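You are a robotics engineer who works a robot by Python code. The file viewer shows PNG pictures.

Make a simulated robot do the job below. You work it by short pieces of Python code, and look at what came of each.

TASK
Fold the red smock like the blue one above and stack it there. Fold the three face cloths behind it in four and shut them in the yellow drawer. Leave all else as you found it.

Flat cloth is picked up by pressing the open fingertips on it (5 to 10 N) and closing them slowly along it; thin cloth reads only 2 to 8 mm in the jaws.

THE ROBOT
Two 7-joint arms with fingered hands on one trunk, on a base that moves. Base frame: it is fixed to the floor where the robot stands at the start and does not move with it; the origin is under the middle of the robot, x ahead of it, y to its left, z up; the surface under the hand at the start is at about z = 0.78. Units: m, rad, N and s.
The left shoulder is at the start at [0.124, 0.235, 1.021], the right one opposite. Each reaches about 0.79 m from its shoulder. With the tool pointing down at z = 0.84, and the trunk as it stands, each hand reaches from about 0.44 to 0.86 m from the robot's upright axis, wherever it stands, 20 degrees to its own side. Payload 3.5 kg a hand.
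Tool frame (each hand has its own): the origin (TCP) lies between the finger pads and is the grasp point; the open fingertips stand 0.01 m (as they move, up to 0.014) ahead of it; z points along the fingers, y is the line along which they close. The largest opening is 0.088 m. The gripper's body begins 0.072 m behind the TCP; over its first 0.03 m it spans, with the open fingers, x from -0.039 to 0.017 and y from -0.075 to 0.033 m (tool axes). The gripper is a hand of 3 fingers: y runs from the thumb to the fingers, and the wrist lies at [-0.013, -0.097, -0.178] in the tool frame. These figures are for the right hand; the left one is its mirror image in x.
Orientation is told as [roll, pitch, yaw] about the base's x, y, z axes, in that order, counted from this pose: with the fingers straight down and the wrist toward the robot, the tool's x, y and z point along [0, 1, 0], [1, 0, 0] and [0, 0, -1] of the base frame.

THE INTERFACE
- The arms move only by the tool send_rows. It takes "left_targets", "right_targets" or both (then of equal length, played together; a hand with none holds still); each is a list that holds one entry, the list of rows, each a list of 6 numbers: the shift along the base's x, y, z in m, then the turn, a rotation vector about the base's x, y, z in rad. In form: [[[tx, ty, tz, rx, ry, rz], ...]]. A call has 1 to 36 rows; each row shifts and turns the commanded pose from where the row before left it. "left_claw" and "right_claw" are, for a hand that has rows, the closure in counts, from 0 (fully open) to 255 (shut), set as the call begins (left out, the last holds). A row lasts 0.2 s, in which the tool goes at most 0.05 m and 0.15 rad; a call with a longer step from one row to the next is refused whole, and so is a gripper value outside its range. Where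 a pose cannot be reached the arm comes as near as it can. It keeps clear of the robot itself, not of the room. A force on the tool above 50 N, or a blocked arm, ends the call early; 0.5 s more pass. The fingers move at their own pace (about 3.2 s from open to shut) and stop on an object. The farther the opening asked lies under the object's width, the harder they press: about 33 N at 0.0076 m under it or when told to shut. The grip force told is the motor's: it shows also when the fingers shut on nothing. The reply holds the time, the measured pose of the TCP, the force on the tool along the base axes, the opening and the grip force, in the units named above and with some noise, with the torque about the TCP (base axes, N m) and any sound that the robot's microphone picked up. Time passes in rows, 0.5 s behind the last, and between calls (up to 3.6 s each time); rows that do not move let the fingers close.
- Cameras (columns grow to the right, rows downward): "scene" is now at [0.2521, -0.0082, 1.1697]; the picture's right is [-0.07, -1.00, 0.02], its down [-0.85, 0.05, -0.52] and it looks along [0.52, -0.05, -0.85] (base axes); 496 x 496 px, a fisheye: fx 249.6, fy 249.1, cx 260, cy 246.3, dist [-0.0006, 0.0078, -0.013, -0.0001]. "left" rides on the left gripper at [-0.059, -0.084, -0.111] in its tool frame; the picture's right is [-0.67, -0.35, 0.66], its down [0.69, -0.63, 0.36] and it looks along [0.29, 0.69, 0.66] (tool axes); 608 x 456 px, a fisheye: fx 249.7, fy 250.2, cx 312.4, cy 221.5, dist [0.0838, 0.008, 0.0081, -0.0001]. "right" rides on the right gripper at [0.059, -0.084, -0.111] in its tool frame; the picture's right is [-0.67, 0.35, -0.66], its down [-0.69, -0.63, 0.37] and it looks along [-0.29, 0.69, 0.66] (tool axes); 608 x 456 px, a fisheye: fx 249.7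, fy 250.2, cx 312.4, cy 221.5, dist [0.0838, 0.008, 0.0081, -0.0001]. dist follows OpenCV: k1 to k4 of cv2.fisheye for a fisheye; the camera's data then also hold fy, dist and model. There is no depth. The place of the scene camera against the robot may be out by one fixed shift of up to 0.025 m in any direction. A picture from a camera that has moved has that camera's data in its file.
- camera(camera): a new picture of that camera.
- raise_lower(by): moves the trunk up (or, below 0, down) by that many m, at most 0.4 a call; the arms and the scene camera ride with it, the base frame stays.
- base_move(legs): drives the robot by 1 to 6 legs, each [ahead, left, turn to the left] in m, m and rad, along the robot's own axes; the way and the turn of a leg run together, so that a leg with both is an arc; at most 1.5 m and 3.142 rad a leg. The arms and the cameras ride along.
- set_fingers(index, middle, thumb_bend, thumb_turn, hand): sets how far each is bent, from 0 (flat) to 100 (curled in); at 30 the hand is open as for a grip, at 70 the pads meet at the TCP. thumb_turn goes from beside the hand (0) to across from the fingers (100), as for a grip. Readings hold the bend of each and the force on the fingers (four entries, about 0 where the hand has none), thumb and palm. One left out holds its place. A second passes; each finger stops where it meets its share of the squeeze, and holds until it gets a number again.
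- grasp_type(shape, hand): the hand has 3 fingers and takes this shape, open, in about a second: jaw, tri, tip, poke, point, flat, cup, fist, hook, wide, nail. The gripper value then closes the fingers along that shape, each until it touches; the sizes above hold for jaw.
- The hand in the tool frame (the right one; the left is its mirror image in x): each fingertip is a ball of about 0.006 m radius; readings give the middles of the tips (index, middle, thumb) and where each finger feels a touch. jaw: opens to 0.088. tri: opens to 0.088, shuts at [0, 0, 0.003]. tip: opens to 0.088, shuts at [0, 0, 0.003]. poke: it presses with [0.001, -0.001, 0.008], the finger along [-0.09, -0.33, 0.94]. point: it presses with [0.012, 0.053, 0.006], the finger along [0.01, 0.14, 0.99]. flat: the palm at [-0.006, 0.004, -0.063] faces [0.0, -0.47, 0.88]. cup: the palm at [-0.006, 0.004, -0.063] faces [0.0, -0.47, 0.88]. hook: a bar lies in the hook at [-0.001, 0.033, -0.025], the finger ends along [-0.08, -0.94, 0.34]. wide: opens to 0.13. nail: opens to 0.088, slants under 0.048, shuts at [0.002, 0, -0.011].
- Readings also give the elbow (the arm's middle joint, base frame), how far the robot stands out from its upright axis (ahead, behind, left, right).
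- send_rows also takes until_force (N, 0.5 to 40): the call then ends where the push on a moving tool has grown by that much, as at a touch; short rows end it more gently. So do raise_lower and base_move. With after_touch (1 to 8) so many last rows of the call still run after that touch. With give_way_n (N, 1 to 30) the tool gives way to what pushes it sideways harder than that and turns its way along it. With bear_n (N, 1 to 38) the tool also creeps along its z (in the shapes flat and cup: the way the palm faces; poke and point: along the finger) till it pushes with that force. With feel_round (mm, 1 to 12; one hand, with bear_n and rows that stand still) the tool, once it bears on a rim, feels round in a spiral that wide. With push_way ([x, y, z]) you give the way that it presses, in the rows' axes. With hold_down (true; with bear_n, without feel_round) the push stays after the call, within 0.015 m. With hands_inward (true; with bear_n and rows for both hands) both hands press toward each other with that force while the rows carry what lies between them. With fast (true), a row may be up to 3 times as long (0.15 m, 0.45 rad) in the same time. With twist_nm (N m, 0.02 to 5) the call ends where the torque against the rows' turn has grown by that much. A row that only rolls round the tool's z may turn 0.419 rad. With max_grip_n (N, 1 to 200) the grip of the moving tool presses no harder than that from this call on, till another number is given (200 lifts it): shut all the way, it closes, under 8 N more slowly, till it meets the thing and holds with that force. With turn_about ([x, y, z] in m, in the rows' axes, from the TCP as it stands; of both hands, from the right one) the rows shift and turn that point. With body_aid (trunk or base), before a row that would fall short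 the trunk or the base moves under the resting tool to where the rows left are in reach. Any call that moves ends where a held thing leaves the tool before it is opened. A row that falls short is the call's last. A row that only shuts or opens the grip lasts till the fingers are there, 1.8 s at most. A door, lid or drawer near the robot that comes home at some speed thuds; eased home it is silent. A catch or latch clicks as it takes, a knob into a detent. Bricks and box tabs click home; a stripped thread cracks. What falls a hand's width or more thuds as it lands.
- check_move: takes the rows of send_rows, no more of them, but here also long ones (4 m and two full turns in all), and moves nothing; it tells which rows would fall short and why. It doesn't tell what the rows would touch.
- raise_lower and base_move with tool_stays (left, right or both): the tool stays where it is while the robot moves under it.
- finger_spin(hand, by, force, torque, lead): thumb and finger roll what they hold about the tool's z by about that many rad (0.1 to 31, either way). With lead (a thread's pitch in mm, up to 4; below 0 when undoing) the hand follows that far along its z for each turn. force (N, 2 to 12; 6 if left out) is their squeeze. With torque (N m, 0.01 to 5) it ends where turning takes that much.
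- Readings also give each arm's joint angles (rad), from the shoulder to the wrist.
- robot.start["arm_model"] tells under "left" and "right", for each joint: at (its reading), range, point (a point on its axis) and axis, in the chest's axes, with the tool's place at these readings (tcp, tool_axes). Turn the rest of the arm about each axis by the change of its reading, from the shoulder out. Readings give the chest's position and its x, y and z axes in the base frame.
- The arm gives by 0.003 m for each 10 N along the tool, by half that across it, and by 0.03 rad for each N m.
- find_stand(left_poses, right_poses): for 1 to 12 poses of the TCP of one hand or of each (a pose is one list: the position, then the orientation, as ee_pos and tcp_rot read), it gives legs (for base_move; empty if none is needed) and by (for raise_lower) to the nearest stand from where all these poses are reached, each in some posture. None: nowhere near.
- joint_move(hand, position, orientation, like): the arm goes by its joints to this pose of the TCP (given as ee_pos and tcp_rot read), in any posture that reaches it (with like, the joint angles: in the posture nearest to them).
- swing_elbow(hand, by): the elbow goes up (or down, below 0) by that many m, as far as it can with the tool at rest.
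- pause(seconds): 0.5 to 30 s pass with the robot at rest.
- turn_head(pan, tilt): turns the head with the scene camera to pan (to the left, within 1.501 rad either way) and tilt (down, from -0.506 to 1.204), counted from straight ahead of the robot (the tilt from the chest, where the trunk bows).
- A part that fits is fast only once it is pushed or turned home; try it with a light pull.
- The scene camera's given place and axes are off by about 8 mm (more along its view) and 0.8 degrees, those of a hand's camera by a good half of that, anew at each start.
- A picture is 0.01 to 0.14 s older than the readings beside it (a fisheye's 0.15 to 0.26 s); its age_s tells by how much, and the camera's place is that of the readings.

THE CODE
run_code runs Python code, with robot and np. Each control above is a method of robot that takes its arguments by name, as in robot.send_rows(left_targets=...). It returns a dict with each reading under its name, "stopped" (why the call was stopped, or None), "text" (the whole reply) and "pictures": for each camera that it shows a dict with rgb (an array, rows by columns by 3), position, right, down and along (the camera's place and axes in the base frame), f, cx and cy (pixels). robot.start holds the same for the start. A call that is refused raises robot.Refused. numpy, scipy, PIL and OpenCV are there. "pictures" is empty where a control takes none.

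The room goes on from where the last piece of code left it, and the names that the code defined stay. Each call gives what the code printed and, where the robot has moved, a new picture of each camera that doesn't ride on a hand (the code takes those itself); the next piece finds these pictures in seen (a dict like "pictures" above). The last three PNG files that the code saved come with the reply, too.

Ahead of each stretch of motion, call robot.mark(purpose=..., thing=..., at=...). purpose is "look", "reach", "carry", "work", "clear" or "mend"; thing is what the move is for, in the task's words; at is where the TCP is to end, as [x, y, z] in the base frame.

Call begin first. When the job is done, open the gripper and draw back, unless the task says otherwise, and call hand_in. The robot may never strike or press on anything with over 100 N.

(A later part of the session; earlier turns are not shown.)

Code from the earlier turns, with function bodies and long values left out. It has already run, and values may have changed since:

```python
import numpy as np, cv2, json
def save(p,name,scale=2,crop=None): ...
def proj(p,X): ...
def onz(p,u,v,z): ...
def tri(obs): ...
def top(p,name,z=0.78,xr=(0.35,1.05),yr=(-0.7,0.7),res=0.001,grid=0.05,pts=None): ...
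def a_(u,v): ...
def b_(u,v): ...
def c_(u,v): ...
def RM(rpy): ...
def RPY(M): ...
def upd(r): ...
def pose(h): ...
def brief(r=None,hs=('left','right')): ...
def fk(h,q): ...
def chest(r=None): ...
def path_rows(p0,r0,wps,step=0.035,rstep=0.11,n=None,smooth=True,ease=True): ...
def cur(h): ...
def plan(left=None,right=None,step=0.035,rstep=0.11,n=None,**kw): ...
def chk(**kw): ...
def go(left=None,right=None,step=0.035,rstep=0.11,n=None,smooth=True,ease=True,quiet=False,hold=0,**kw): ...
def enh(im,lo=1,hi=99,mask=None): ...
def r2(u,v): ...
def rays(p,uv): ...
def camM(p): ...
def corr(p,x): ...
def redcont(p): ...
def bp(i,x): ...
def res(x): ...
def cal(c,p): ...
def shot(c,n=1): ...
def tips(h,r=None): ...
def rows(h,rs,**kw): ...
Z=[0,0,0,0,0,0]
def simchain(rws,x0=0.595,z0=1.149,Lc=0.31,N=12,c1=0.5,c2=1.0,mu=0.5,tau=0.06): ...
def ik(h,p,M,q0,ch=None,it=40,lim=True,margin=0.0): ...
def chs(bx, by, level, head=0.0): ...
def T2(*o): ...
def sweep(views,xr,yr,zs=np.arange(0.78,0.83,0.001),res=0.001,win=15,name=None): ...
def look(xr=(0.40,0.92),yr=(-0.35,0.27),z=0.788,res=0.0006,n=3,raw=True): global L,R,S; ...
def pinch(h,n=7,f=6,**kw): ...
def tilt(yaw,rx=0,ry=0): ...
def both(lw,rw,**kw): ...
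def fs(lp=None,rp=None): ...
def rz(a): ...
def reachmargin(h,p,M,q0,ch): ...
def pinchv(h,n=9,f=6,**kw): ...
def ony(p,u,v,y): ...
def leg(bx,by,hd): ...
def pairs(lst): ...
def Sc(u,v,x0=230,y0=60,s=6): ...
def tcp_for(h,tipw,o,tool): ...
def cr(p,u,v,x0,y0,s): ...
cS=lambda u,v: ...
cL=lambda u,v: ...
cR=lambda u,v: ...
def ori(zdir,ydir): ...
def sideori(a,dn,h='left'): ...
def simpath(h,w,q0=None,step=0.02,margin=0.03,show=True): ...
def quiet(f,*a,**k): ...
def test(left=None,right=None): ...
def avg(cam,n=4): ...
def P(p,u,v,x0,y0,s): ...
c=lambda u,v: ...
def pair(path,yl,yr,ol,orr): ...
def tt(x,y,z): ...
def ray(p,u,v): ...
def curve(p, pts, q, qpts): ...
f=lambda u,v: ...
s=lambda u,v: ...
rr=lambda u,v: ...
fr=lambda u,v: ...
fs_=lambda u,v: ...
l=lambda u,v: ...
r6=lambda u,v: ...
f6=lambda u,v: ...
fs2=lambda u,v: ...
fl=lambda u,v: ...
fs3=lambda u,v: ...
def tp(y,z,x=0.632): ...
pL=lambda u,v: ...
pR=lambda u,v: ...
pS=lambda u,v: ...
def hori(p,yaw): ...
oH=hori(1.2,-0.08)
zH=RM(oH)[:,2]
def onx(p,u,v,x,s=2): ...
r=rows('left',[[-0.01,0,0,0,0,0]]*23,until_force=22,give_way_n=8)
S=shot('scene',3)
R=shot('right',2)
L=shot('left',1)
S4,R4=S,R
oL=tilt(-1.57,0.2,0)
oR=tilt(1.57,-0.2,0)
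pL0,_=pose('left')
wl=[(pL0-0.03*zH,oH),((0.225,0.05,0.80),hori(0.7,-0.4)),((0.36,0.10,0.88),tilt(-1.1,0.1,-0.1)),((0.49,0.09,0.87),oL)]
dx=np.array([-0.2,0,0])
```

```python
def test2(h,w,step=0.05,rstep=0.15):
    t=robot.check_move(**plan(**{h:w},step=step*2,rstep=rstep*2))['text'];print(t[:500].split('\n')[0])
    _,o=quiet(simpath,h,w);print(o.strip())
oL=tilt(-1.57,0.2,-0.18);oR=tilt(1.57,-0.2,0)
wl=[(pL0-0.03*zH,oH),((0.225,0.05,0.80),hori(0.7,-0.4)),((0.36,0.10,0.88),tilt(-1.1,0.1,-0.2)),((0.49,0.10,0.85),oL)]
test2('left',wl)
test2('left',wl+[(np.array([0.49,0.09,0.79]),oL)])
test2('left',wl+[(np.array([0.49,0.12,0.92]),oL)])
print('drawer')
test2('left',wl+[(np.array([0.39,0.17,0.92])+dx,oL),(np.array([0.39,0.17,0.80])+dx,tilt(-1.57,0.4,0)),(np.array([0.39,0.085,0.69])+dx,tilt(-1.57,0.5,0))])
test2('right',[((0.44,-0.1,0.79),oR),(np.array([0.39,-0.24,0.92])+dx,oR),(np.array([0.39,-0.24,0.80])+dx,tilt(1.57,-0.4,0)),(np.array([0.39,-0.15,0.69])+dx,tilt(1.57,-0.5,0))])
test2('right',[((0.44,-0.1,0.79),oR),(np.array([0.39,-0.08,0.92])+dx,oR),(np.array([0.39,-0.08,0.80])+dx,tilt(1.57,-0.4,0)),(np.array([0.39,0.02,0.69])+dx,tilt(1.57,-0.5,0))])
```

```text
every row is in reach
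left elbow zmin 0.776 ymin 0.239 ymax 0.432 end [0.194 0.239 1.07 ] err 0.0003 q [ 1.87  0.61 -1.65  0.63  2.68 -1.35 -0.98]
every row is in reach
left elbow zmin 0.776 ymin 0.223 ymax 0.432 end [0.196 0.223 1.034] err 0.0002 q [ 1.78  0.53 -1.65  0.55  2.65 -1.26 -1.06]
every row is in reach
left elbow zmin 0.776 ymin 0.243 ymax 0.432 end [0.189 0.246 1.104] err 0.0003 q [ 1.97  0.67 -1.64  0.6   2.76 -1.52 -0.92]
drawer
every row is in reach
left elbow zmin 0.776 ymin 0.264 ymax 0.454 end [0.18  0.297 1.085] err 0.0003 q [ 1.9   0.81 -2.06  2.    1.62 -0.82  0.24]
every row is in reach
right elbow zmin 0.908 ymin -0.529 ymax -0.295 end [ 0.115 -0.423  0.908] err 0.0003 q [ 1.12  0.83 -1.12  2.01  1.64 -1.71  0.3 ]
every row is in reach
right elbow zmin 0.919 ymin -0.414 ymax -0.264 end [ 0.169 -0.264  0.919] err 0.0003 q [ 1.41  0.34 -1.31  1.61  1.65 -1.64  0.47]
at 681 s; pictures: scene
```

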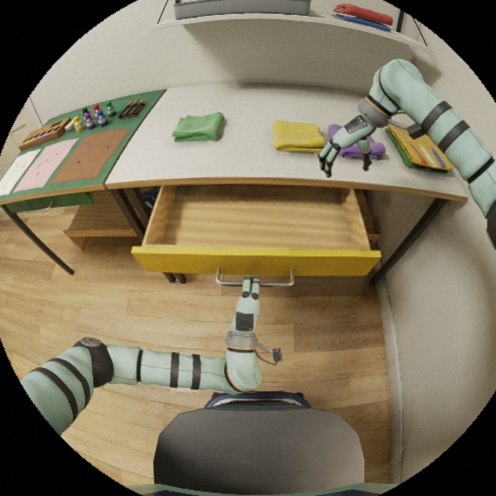

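```python
robot.mark(purpose='clear',thing='yellow drawer handle',at=[float(v) for v in pL0-0.03*zH])
r=rows('left',[Z]*5,left_claw=125)
robot.mark(purpose='reach',thing='green and yellow face cloths',at=[0.69,0.10,0.86])
wl=[(pL0-0.03*zH,oH),((0.222,0.05,0.80),hori(0.7,-0.4)),((0.36,0.10,0.88),tilt(-1.1,0.1,-0.2)),((0.488,0.10,0.86),oL)]
r=go(left=wl,right=[((0.44,-0.105,0.86),oR)],right_claw=125)
print([l for l in r['text'].split('\n') if 'stands' in l])
S=shot('scene',2);save(S,'a.png',2)
```

```text
t 684.3 stopped None base [-0.219, -0.0327, 0.001] trunk [-0.129, 0.326]
  left [0.2505, -0.0227, 0.689] [-0.016, -1.234, -0.065] F [1.8, 0.0, -1.5] w 0.0448 g 0.0 ff [0.0, 0.0, 0.0, 0.0, 0.1, 0.0] elb [0.03, 0.267, 0.777] q [0.771, 0.384, -1.508, 1.562, -0.757, -1.932, 2.555]
  > left_mean force: [1.94, 0.02, -2.42]
  > right_mean force: [1.13, 1.26, 0.56]
  > left joints allow a turn about the tool's z of: [2.793, -0.698]
  > stops so far: 1
t 689.6 stopped None base [-0.219, -0.0327, 0.001] trunk [-0.129, 0.326]
  left [0.4866, 0.0984, 0.8606] [0.178, 0.197, -1.559] F [0.9, 1.1, -2.6] w 0.0448 g 0.1 ff [0.1, 0.1, 0.0, 0.0, 0.0, 0.0] elb [0.19, 0.254, 1.073] q [1.852, 0.668, -1.511, 0.73, 2.552, -1.389, -0.887]
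  right [0.4395, -0.1037, 0.8588] [0.002, 0.202, 1.573] F [1.9, -0.1, 0.0] w 0.0456 g 0.3 ff [0.0, 0.0, 0.0, 0.1, 0.0, 0.0] elb [0.193, -0.293, 1.019] q [1.658, 0.513, -0.873, 0.806, 2.147, -1.803, -0.421]
  > left joints allow a turn about the tool's z of: [0.175, -0.873]
  > right joints allow a turn about the tool's z of: [2.793, -0.175]
  > stops so far: 1
['stands out: [0.74, 0.26, 0.36, 0.34]']
at 690 s; pictures: scene, a.png
```

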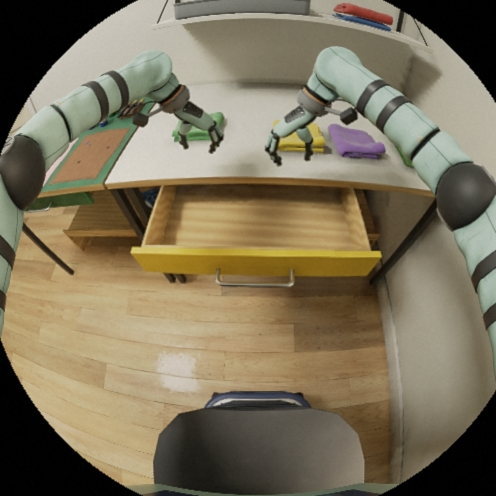

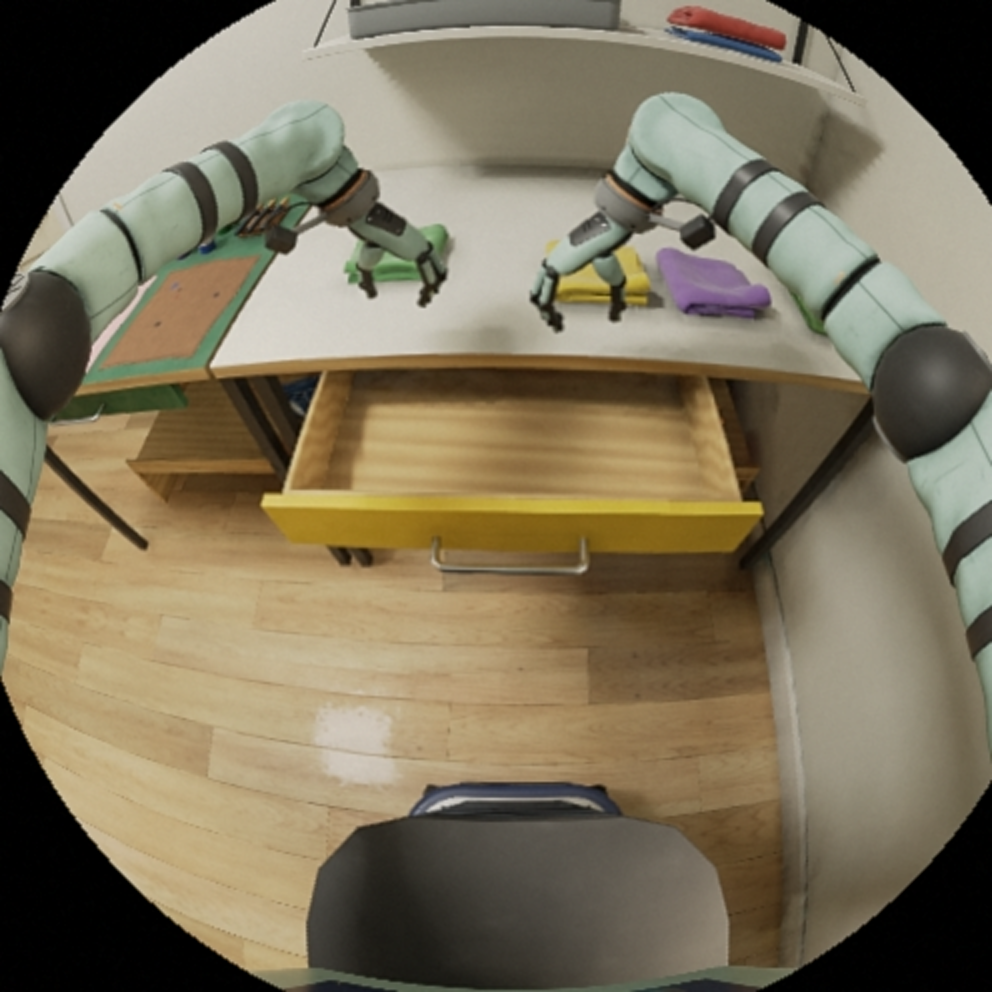

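```python
for z in (0.9,0.8,0.755,0.70,0.66,0.3):
    print(z,(onz(S,515/2,820/2,z)-[-0.219,0,0]).round(3))
print('handle',onz(S,510/2,574/2,0.697))
L5=shot('left',2);R5=shot('right',2);S5=S;save(L5,'left.png',2);save(R5,'right.png',2)
```

```text
0.9 [ 0.217 -0.038  0.9  ]
0.8 [ 0.207 -0.038  0.8  ]
0.755 [ 0.203 -0.038  0.755]
0.7 [ 0.198 -0.037  0.7  ]
0.66 [ 0.194 -0.037  0.66 ]
0.3 [ 0.159 -0.037  0.3  ]
handle [ 0.22937237 -0.03284342  0.697     ]
at 690 s; pictures: left.png, right.png
```

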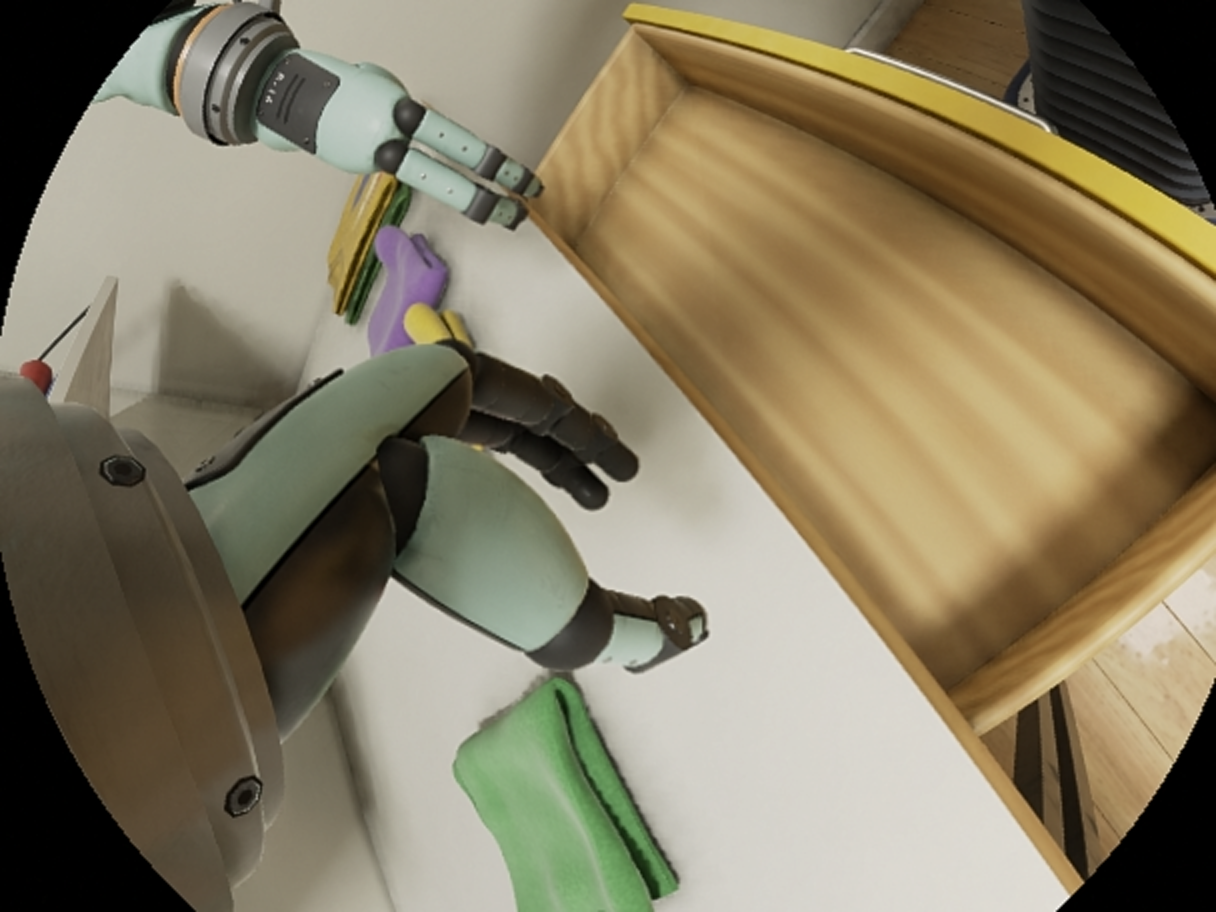

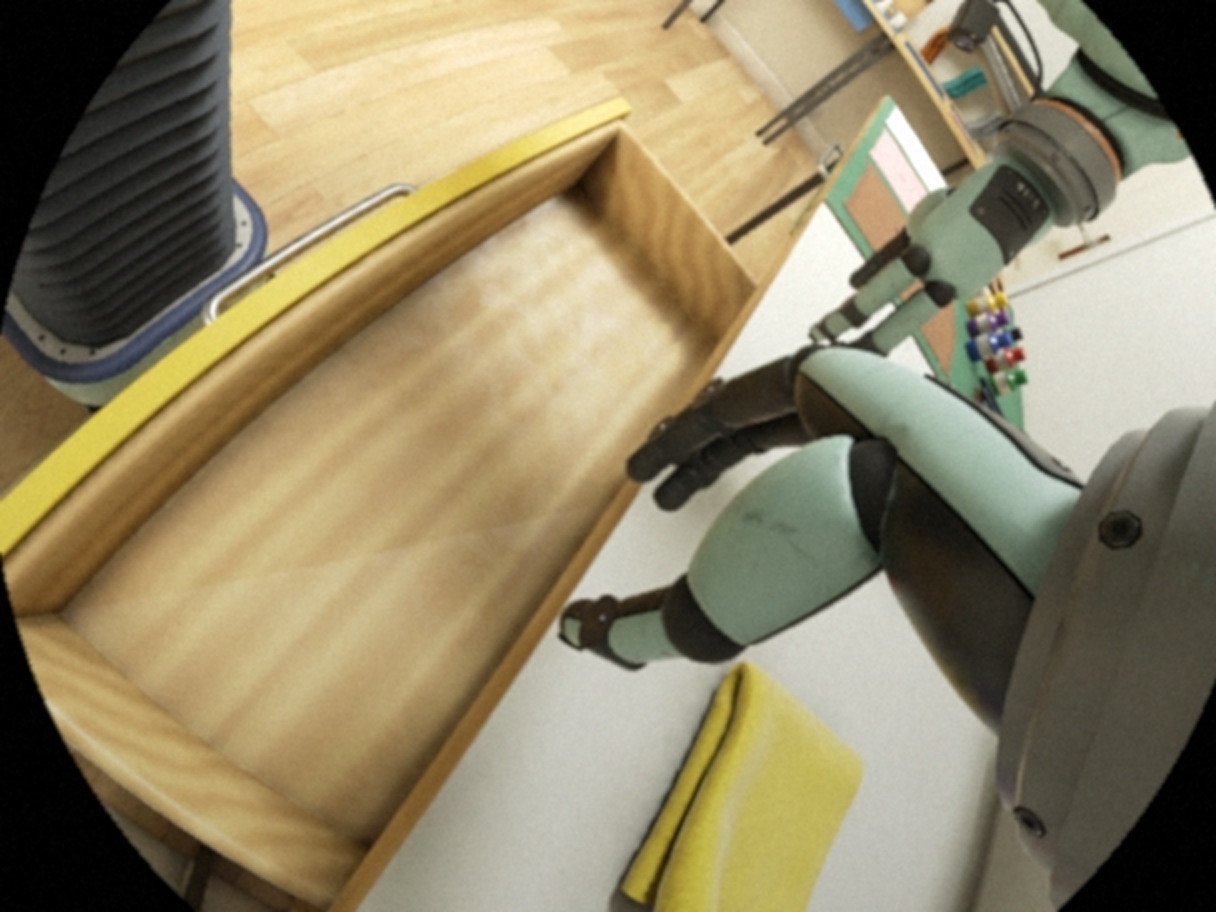

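```python
print('floor FR',T2((L5,690,87,2),(R5,60,612,2)))
print('top FR',T2((L5,635,26,2),(R5,15,612,2)))
print('floor FL',T2((R4,668,198,2),(R5,562,192,2)))
robot.mark(purpose='reach',thing='green and yellow face cloths',at=[0.692,0.10,0.86])
r=robot.base_move(legs=[leg(-0.014,-0.033,0.0)]);upd(r);brief()
S=shot('scene',3);L=shot('left',2);R=shot('right',3)
save(S,'a.png',2);save(L,'left.png',2);save(R,'right.png',2)
```

```text
floor FR (array([ 0.2919, -0.273 ,  0.6666]), array([0.0032, 0.0032]))
top FR (array([ 0.2983, -0.2537,  0.7604]), array([0.0099, 0.0099]))
floor FL (array([0.319 , 0.1394, 0.721 ]), array([0., 0.]))
t 691.8 stopped None base [-0.0167, -0.0307, 0.002] trunk [-0.129, 0.326]
  left [0.6916, 0.0975, 0.8596] [0.176, 0.197, -1.557] F [-0.6, -0.3, -2.8] w 0.0448 g 0.1 ff [0.0, 0.0, 0.1, 0.0, 0.1, 0.0] elb [0.395, 0.253, 1.073] q [1.85, 0.667, -1.511, 0.73, 2.552, -1.389, -0.887]
  right [0.6448, -0.1044, 0.8584] [0.003, 0.202, 1.573] F [1.0, 0.2, 0.9] w 0.0456 g 0.2 ff [0.0, 0.0, 0.1, 0.0, 0.0, 0.0] elb [0.398, -0.293, 1.019] q [1.66, 0.511, -0.871, 0.801, 2.149, -1.803, -0.422]
  > stops so far: 1
at 692 s; pictures: scene, a.png, left.png, right.png
```

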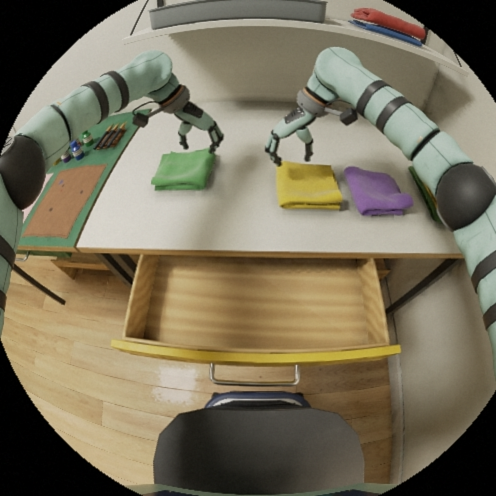

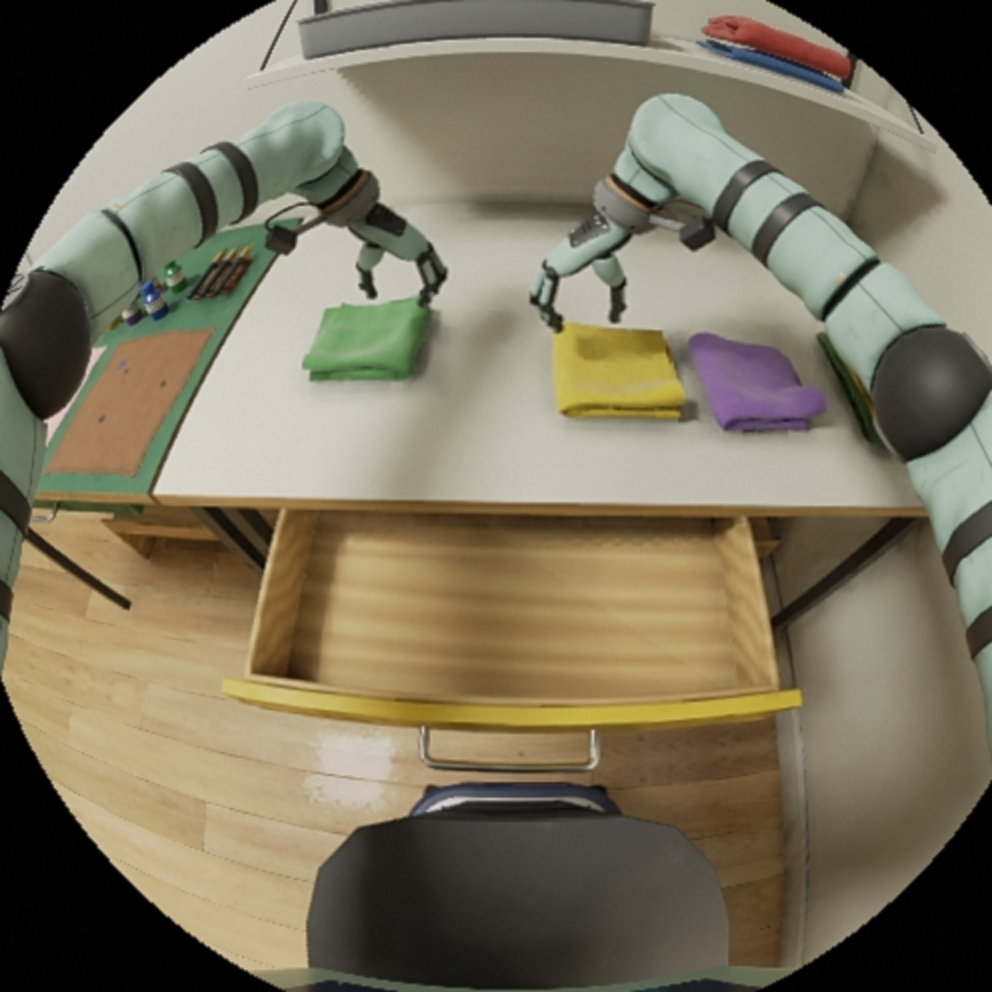

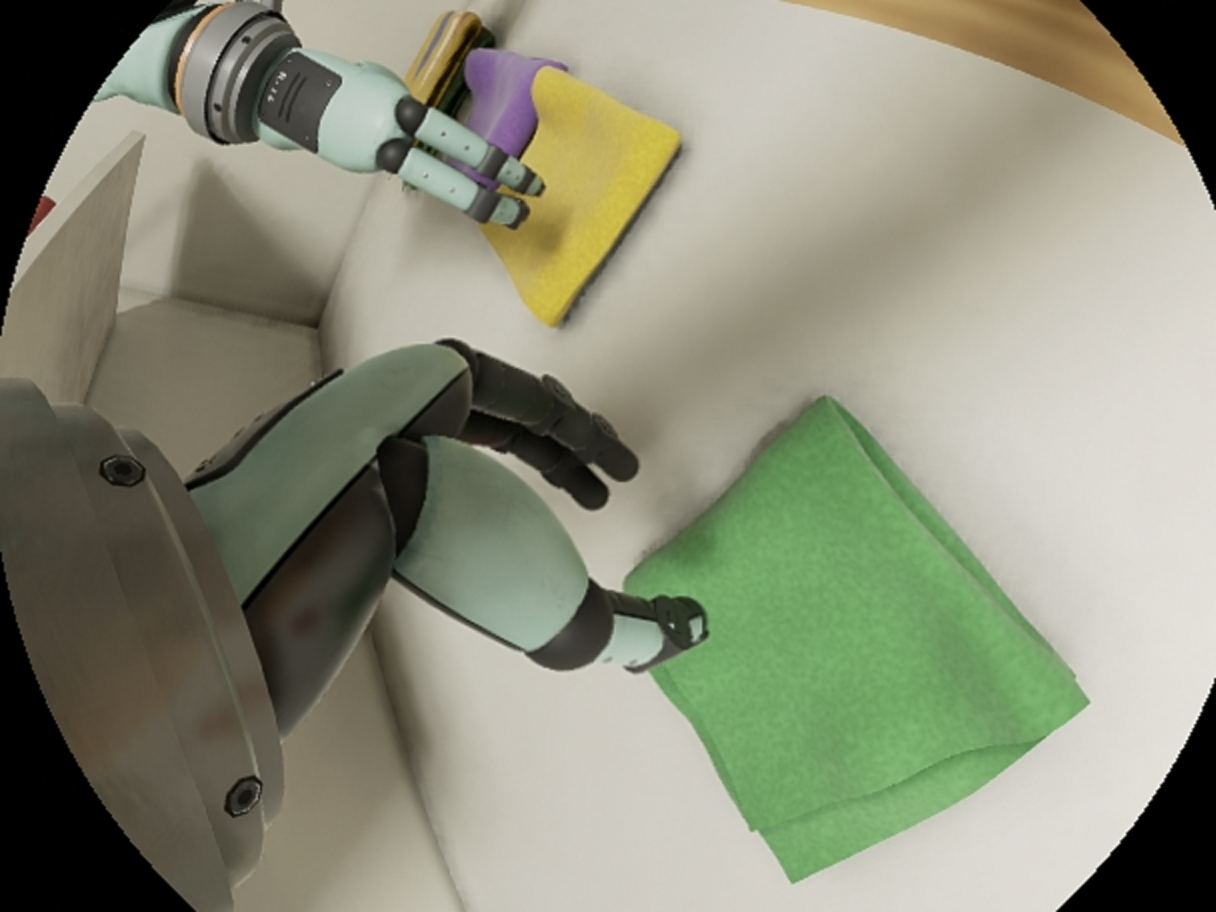

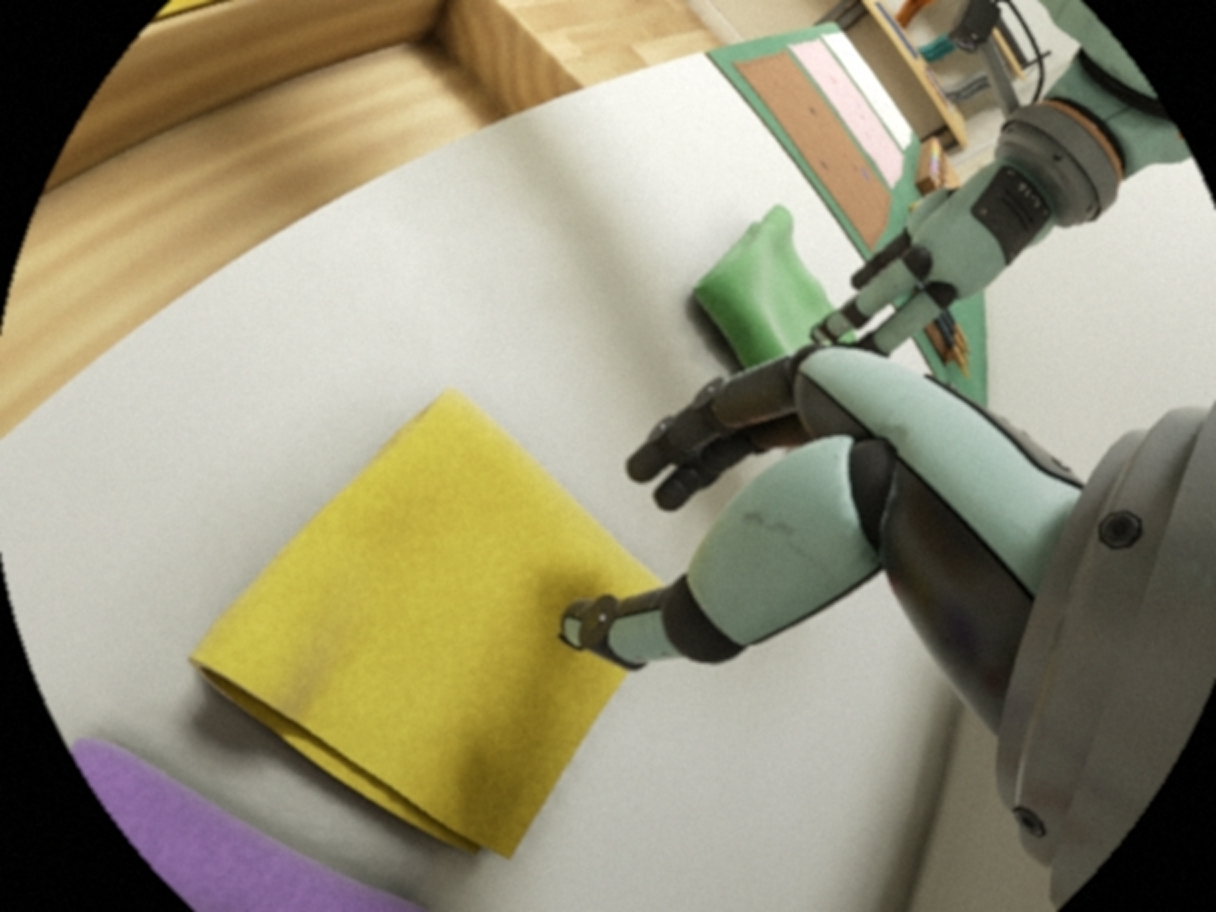

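```python
S6,L6,R6=S,L,R
print('green near closed corner',T2((L,826,397,2),(R,697,290,2)),T2((L,826,397,2),(S,408,375,2)))
print('green far closed corner',T2((L,625,582,2),(S,428,302,2)))
print('yellow near closed corner',T2((L,680,135,2),(R,450,390,2)),T2((S,562,413,2),(R,450,390,2)))
print('yellow far closed corner',T2((L,553,323,2),(S,556,325,2)))
print('floor FL',T2((S,290,678,2),(R,432,38,2)),T2((S,290,678,2),(R5,580,182,2)))
print('floor FR',T2((S,743,690,2),(R5,60,612,2)),T2((S,743,690,2),(L5,690,87,2)))
top(L,'left.png',z=0.797,xr=(0.58,0.82),yr=(0.0,0.26),res=0.0004,grid=0.02,pts=tips('left'))
top(R,'right.png',z=0.795,xr=(0.52,0.76),yr=(-0.30,-0.02),res=0.0004,grid=0.02,pts=tips('right'))
top(S,'a.png',z=0.672,xr=(0.25,0.62),yr=(-0.35,0.3),res=0.0006)
```

```text
green near closed corner (array([0.6324, 0.0815, 0.7973]), array([0.0059, 0.0059])) (array([0.627 , 0.0816, 0.7974]), array([0.0009, 0.0009]))
green far closed corner (array([0.7481, 0.0734, 0.8067]), array([0.0034, 0.0034]))
yellow near closed corner (array([ 0.5753, -0.0785,  0.7949]), array([0.0061, 0.0061])) (array([ 0.5786, -0.0831,  0.7919]), array([0.0054, 0.0054]))
yellow far closed corner (array([ 0.7051, -0.0851,  0.7972]), array([0.0062, 0.0062]))
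floor FL (array([0.315 , 0.2042, 0.6815]), array([0.0032, 0.0032])) (array([0.3125, 0.1961, 0.694 ]), array([0.0016, 0.0016]))
floor FR (array([ 0.2992, -0.2705,  0.6878]), array([0.0045, 0.0045])) (array([ 0.2942, -0.2804,  0.6669]), array([0.0077, 0.0077]))
at 692 s; pictures: left.png, right.png, a.png
```

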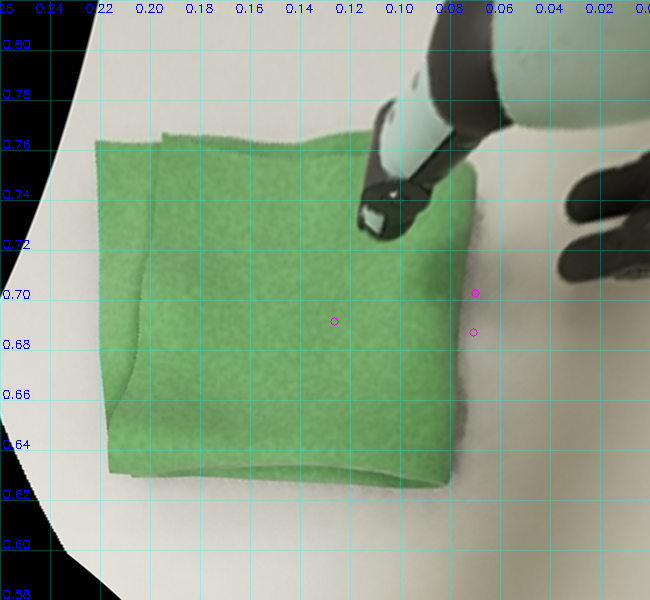

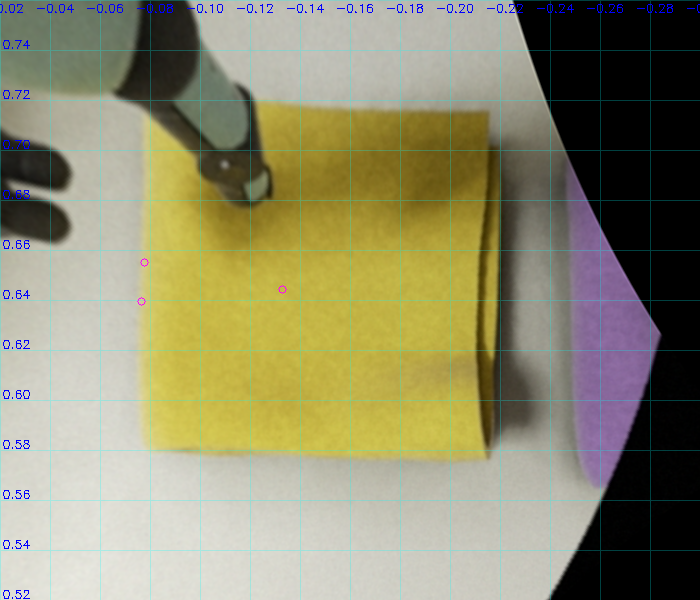

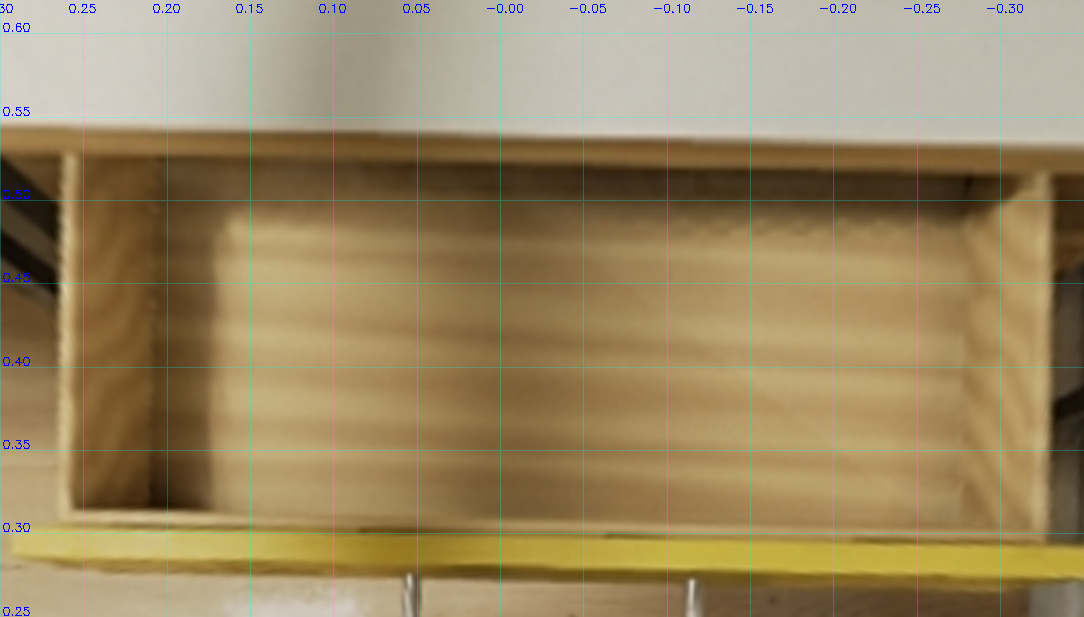

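```python
robot.mark(purpose='reach',thing='green and yellow face cloths',at=[0.692,0.096,0.796])
r=go(left=[((0.692,0.096,0.799),oL)],right=[((0.643,-0.098,0.799),oR)],step=0.02)
r=pinch('both',7,8,max_grip_n=22)
S=shot('scene',2);L=shot('left',1);R=shot('right',2)
save(S,'a.png',4,crop=(130,110,380,250));save(L,'left.png',2);save(R,'right.png',2)
```

```text
t 694.1 stopped None base [-0.0168, -0.0307, 0.002] trunk [-0.129, 0.326]
  left [0.69, 0.0957, 0.7996] [0.183, 0.197, -1.555] F [0.6, -0.6, -2.3] w 0.045 g 0.0 ff [0.0, 0.1, 0.0, 0.0, 0.0, 0.1] elb [0.395, 0.252, 1.035] q [1.73, 0.625, -1.438, 0.716, 2.424, -1.299, -0.941]
  right [0.6418, -0.0984, 0.8002] [0.002, 0.202, 1.571] F [1.0, -0.1, 1.3] w 0.0448 g 0.1 ff [0.1, 0.1, 0.1, 0.1, 0.0, 0.1] elb [0.393, -0.288, 0.988] q [1.571, 0.464, -0.876, 0.782, 2.047, -1.691, -0.511]
  > left joints allow a turn about the tool's z of: [0.175, -0.698]
  > right joints allow a turn about the tool's z of: [2.793, -0.175]
  > stops so far: 1
t 699.3 stopped None base [-0.0168, -0.0307, 0.002] trunk [-0.129, 0.326]
  left [0.6913, 0.0981, 0.7942] [0.187, 0.202, -1.553] F [1.4, 1.8, 8.0] w 0.0 g 22.5 ff [0.0, 0.1, 0.1, 0.0, 0.1, 0.1] elb [0.396, 0.246, 1.029] q [1.717, 0.599, -1.428, 0.665, 2.419, -1.307, -0.963]
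  right [0.6407, -0.1006, 0.7936] [0.0, 0.206, 1.571] F [0.8, 2.3, 9.7] w 0.0008 g 21.9 ff [0.0, 0.0, 0.0, 0.0, 0.1, 0.0] elb [0.393, -0.287, 0.984] q [1.562, 0.457, -0.874, 0.764, 2.035, -1.681, -0.532]
  > left_mean force: [1.1, 1.88, 9.61]
  > right_mean force: [1.44, 0.94, 7.83]
  > left joints allow a turn about the tool's z of: [0.0, -0.698]
  > right joints allow a turn about the tool's z of: [2.793, -0.175]
  > stops so far: 1
at 699 s; pictures: scene, a.png, left.png, right.png
```

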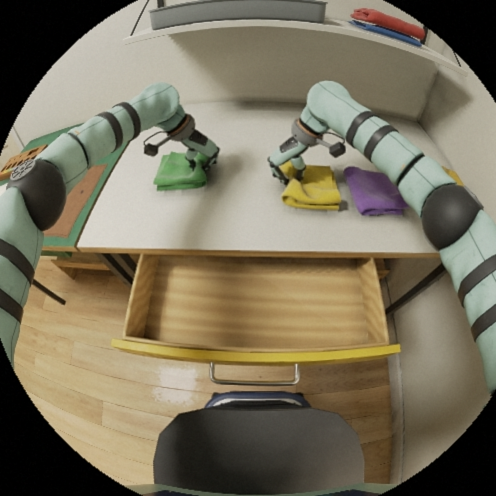

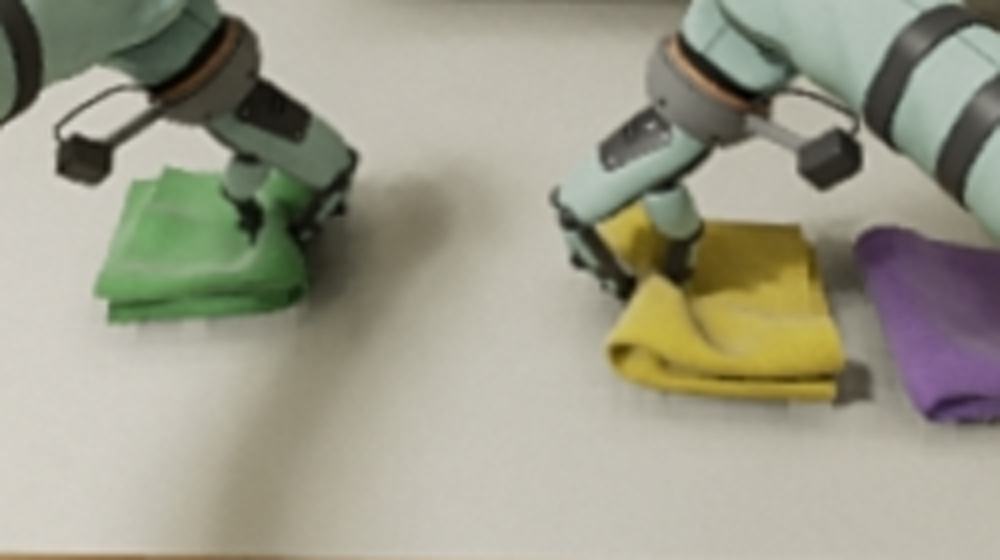

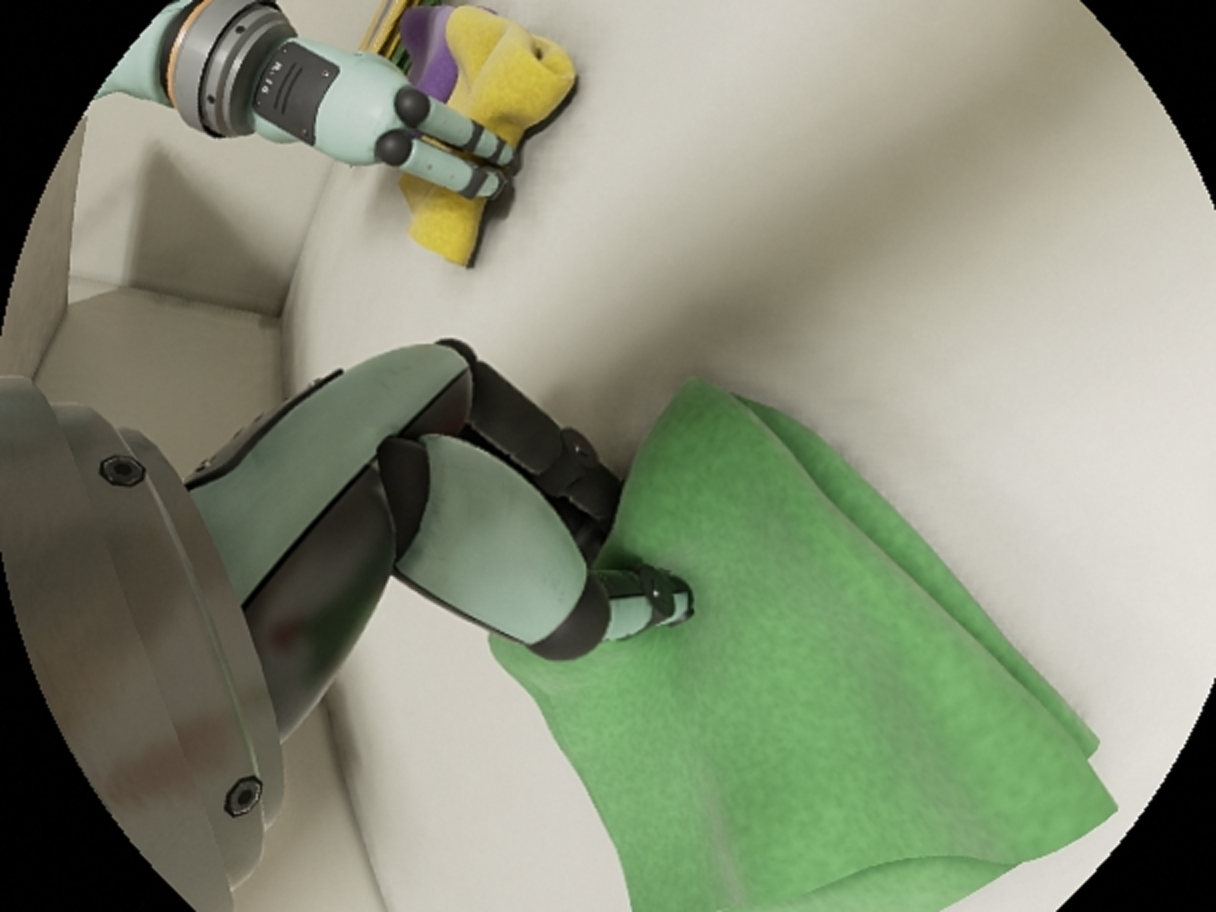

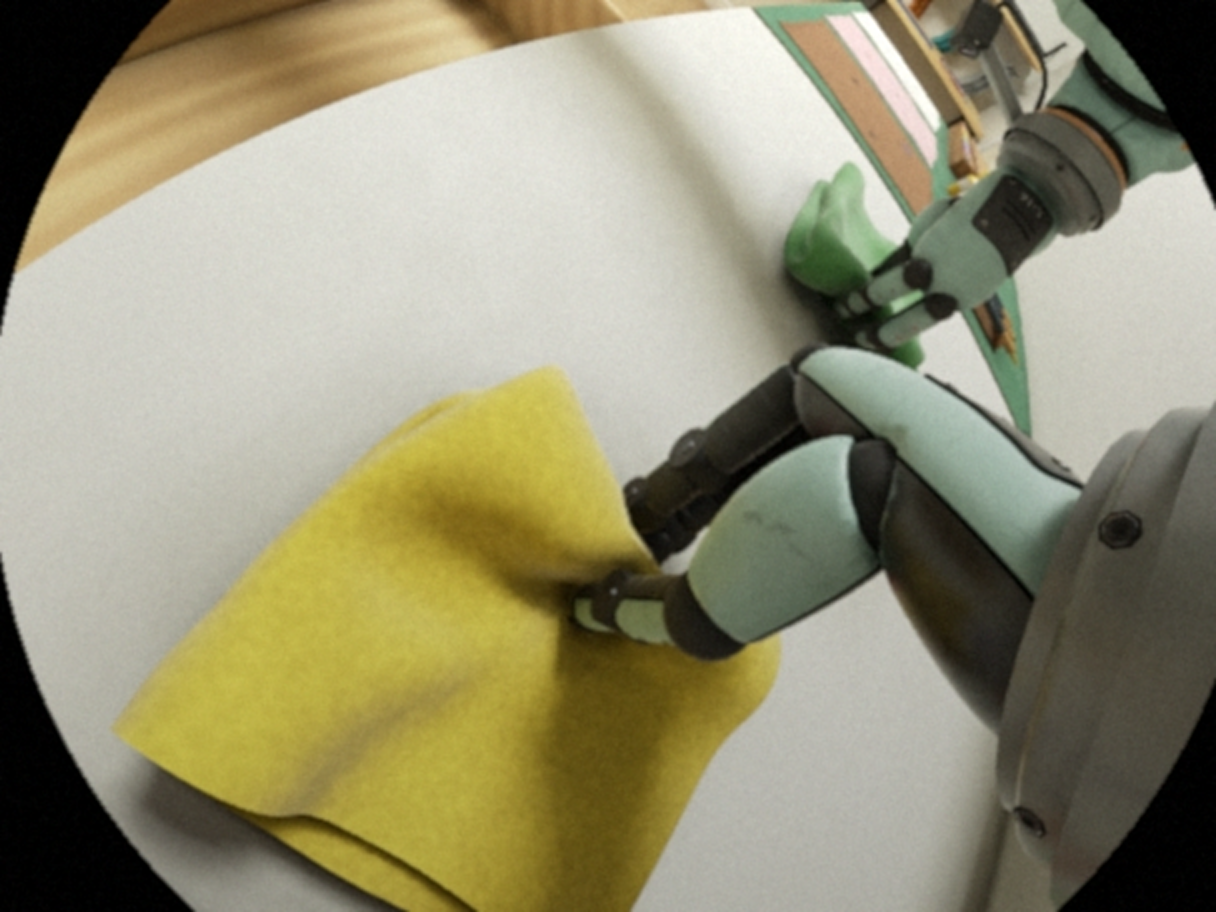

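```python
for h in('left','right'): print(r[h+'_fingertips'],r[h+'_bend'],tips(h).round(3))
print(L['age_s'] if 'age_s' in L else L.keys())
L=shot('left',1);R=shot('right',2);S=shot('scene',3)
save(S,'a.png',6,crop=(150,130,350,220));save(L,'left.png',3,crop=(200,150,450,380));save(R,'right.png',3,crop=(200,150,450,380))
```

```text
[[-0.0046, -0.0028, 0.0024], [0.0098, -0.0016, 0.003], [0.0016, -0.0213, 0.0019]] [72.0, 72.0, 60.0, 100.0] [[0.687 0.101 0.792]
 [0.701 0.1   0.793]
 [0.693 0.119 0.797]]
[[0.0048, -0.0007, 0.0028], [-0.0089, -0.0008, 0.0037], [0.0002, -0.0236, 0.0025]] [71.0, 72.0, 60.0, 100.0] [[ 0.636 -0.102  0.791]
 [ 0.65  -0.102  0.79 ]
 [ 0.641 -0.124  0.796]]
0.184
at 699 s; pictures: a.png, left.png, right.png
```

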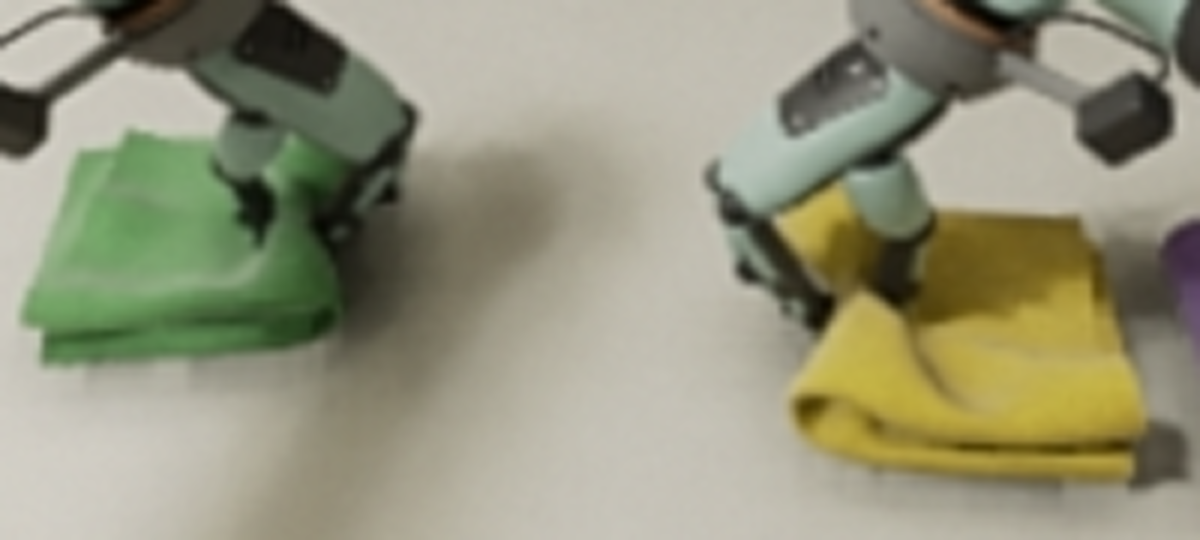

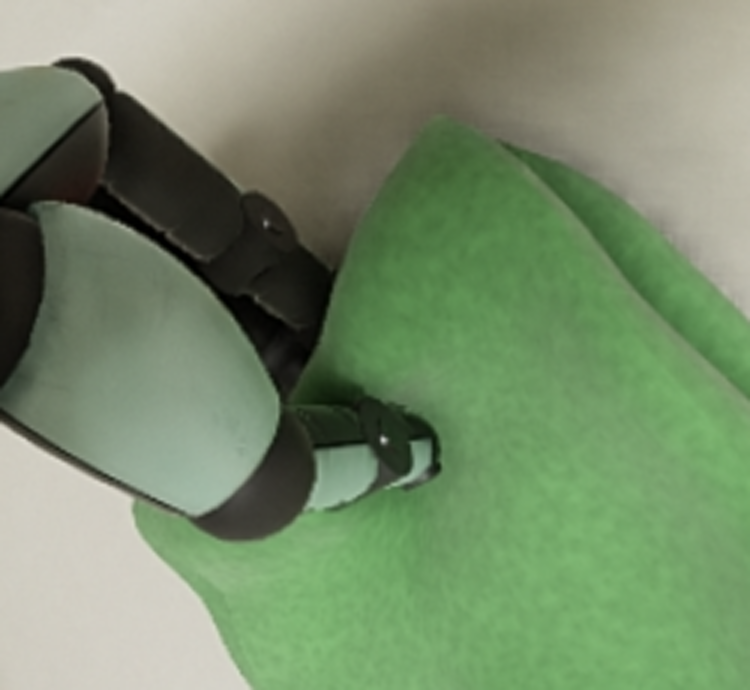

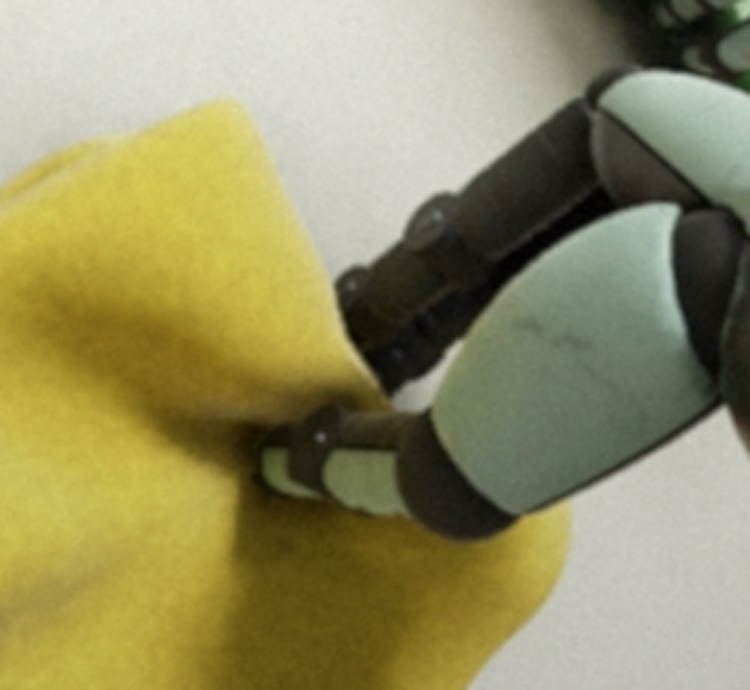

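```python
robot.mark(purpose='carry',thing='green and yellow face cloths',at=[0.39,0.16,0.90])
r=go(left=[((0.690,0.103,0.82),oL),((0.688,0.112,0.845),tilt(-1.57,0.3,-0.16))],right=[((0.641,-0.106,0.82),oR),((0.641,-0.115,0.845),tilt(1.57,-0.3,0))],step=0.008)
for h in('left','right'): print(r[h+'_fingertips'],r[h+'_bend'])
L=shot('left',1);R=shot('right',2);S=shot('scene',3)
save(S,'a.png',5,crop=(130,110,370,230));save(L,'left.png',2);save(R,'right.png',2)
```

```text
t 701.1 stopped None base [-0.0168, -0.0307, 0.002] trunk [-0.129, 0.326]
  left [0.6881, 0.111, 0.8407] [0.162, 0.291, -1.539] F [0.9, 0.4, -2.7] w 0.0 g 22.2 ff [0.0, 0.0, 0.0, 0.0, 0.1, 0.0] elb [0.396, 0.252, 1.061] q [1.81, 0.649, -1.452, 0.73, 2.409, -1.435, -0.806]
  right [0.6424, -0.1147, 0.8414] [0.002, 0.292, 1.569] F [0.5, 0.3, -2.7] w 0.0 g 21.3 ff [0.0, 0.0, 0.0, 0.0, 0.1, 0.0] elb [0.397, -0.291, 1.013] q [1.646, 0.499, -0.892, 0.805, 2.089, -1.829, -0.398]
  > left joints allow a turn about the tool's z of: [0.0, -2.967]
  > right joints allow a turn about the tool's z of: [2.793, -0.175]
  > stops so far: 1
[[-0.0043, -0.002, 0.0016], [0.0098, -0.0016, 0.003], [-0.0007, -0.0212, 0.0027]] [72.0, 72.0, 60.0, 100.0]
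[[0.0048, -0.0007, 0.0028], [-0.0089, -0.0008, 0.0037], [0.0002, -0.0236, 0.0025]] [71.0, 71.0, 60.0, 100.0]
at 702 s; pictures: scene, a.png, left.png, right.png
```

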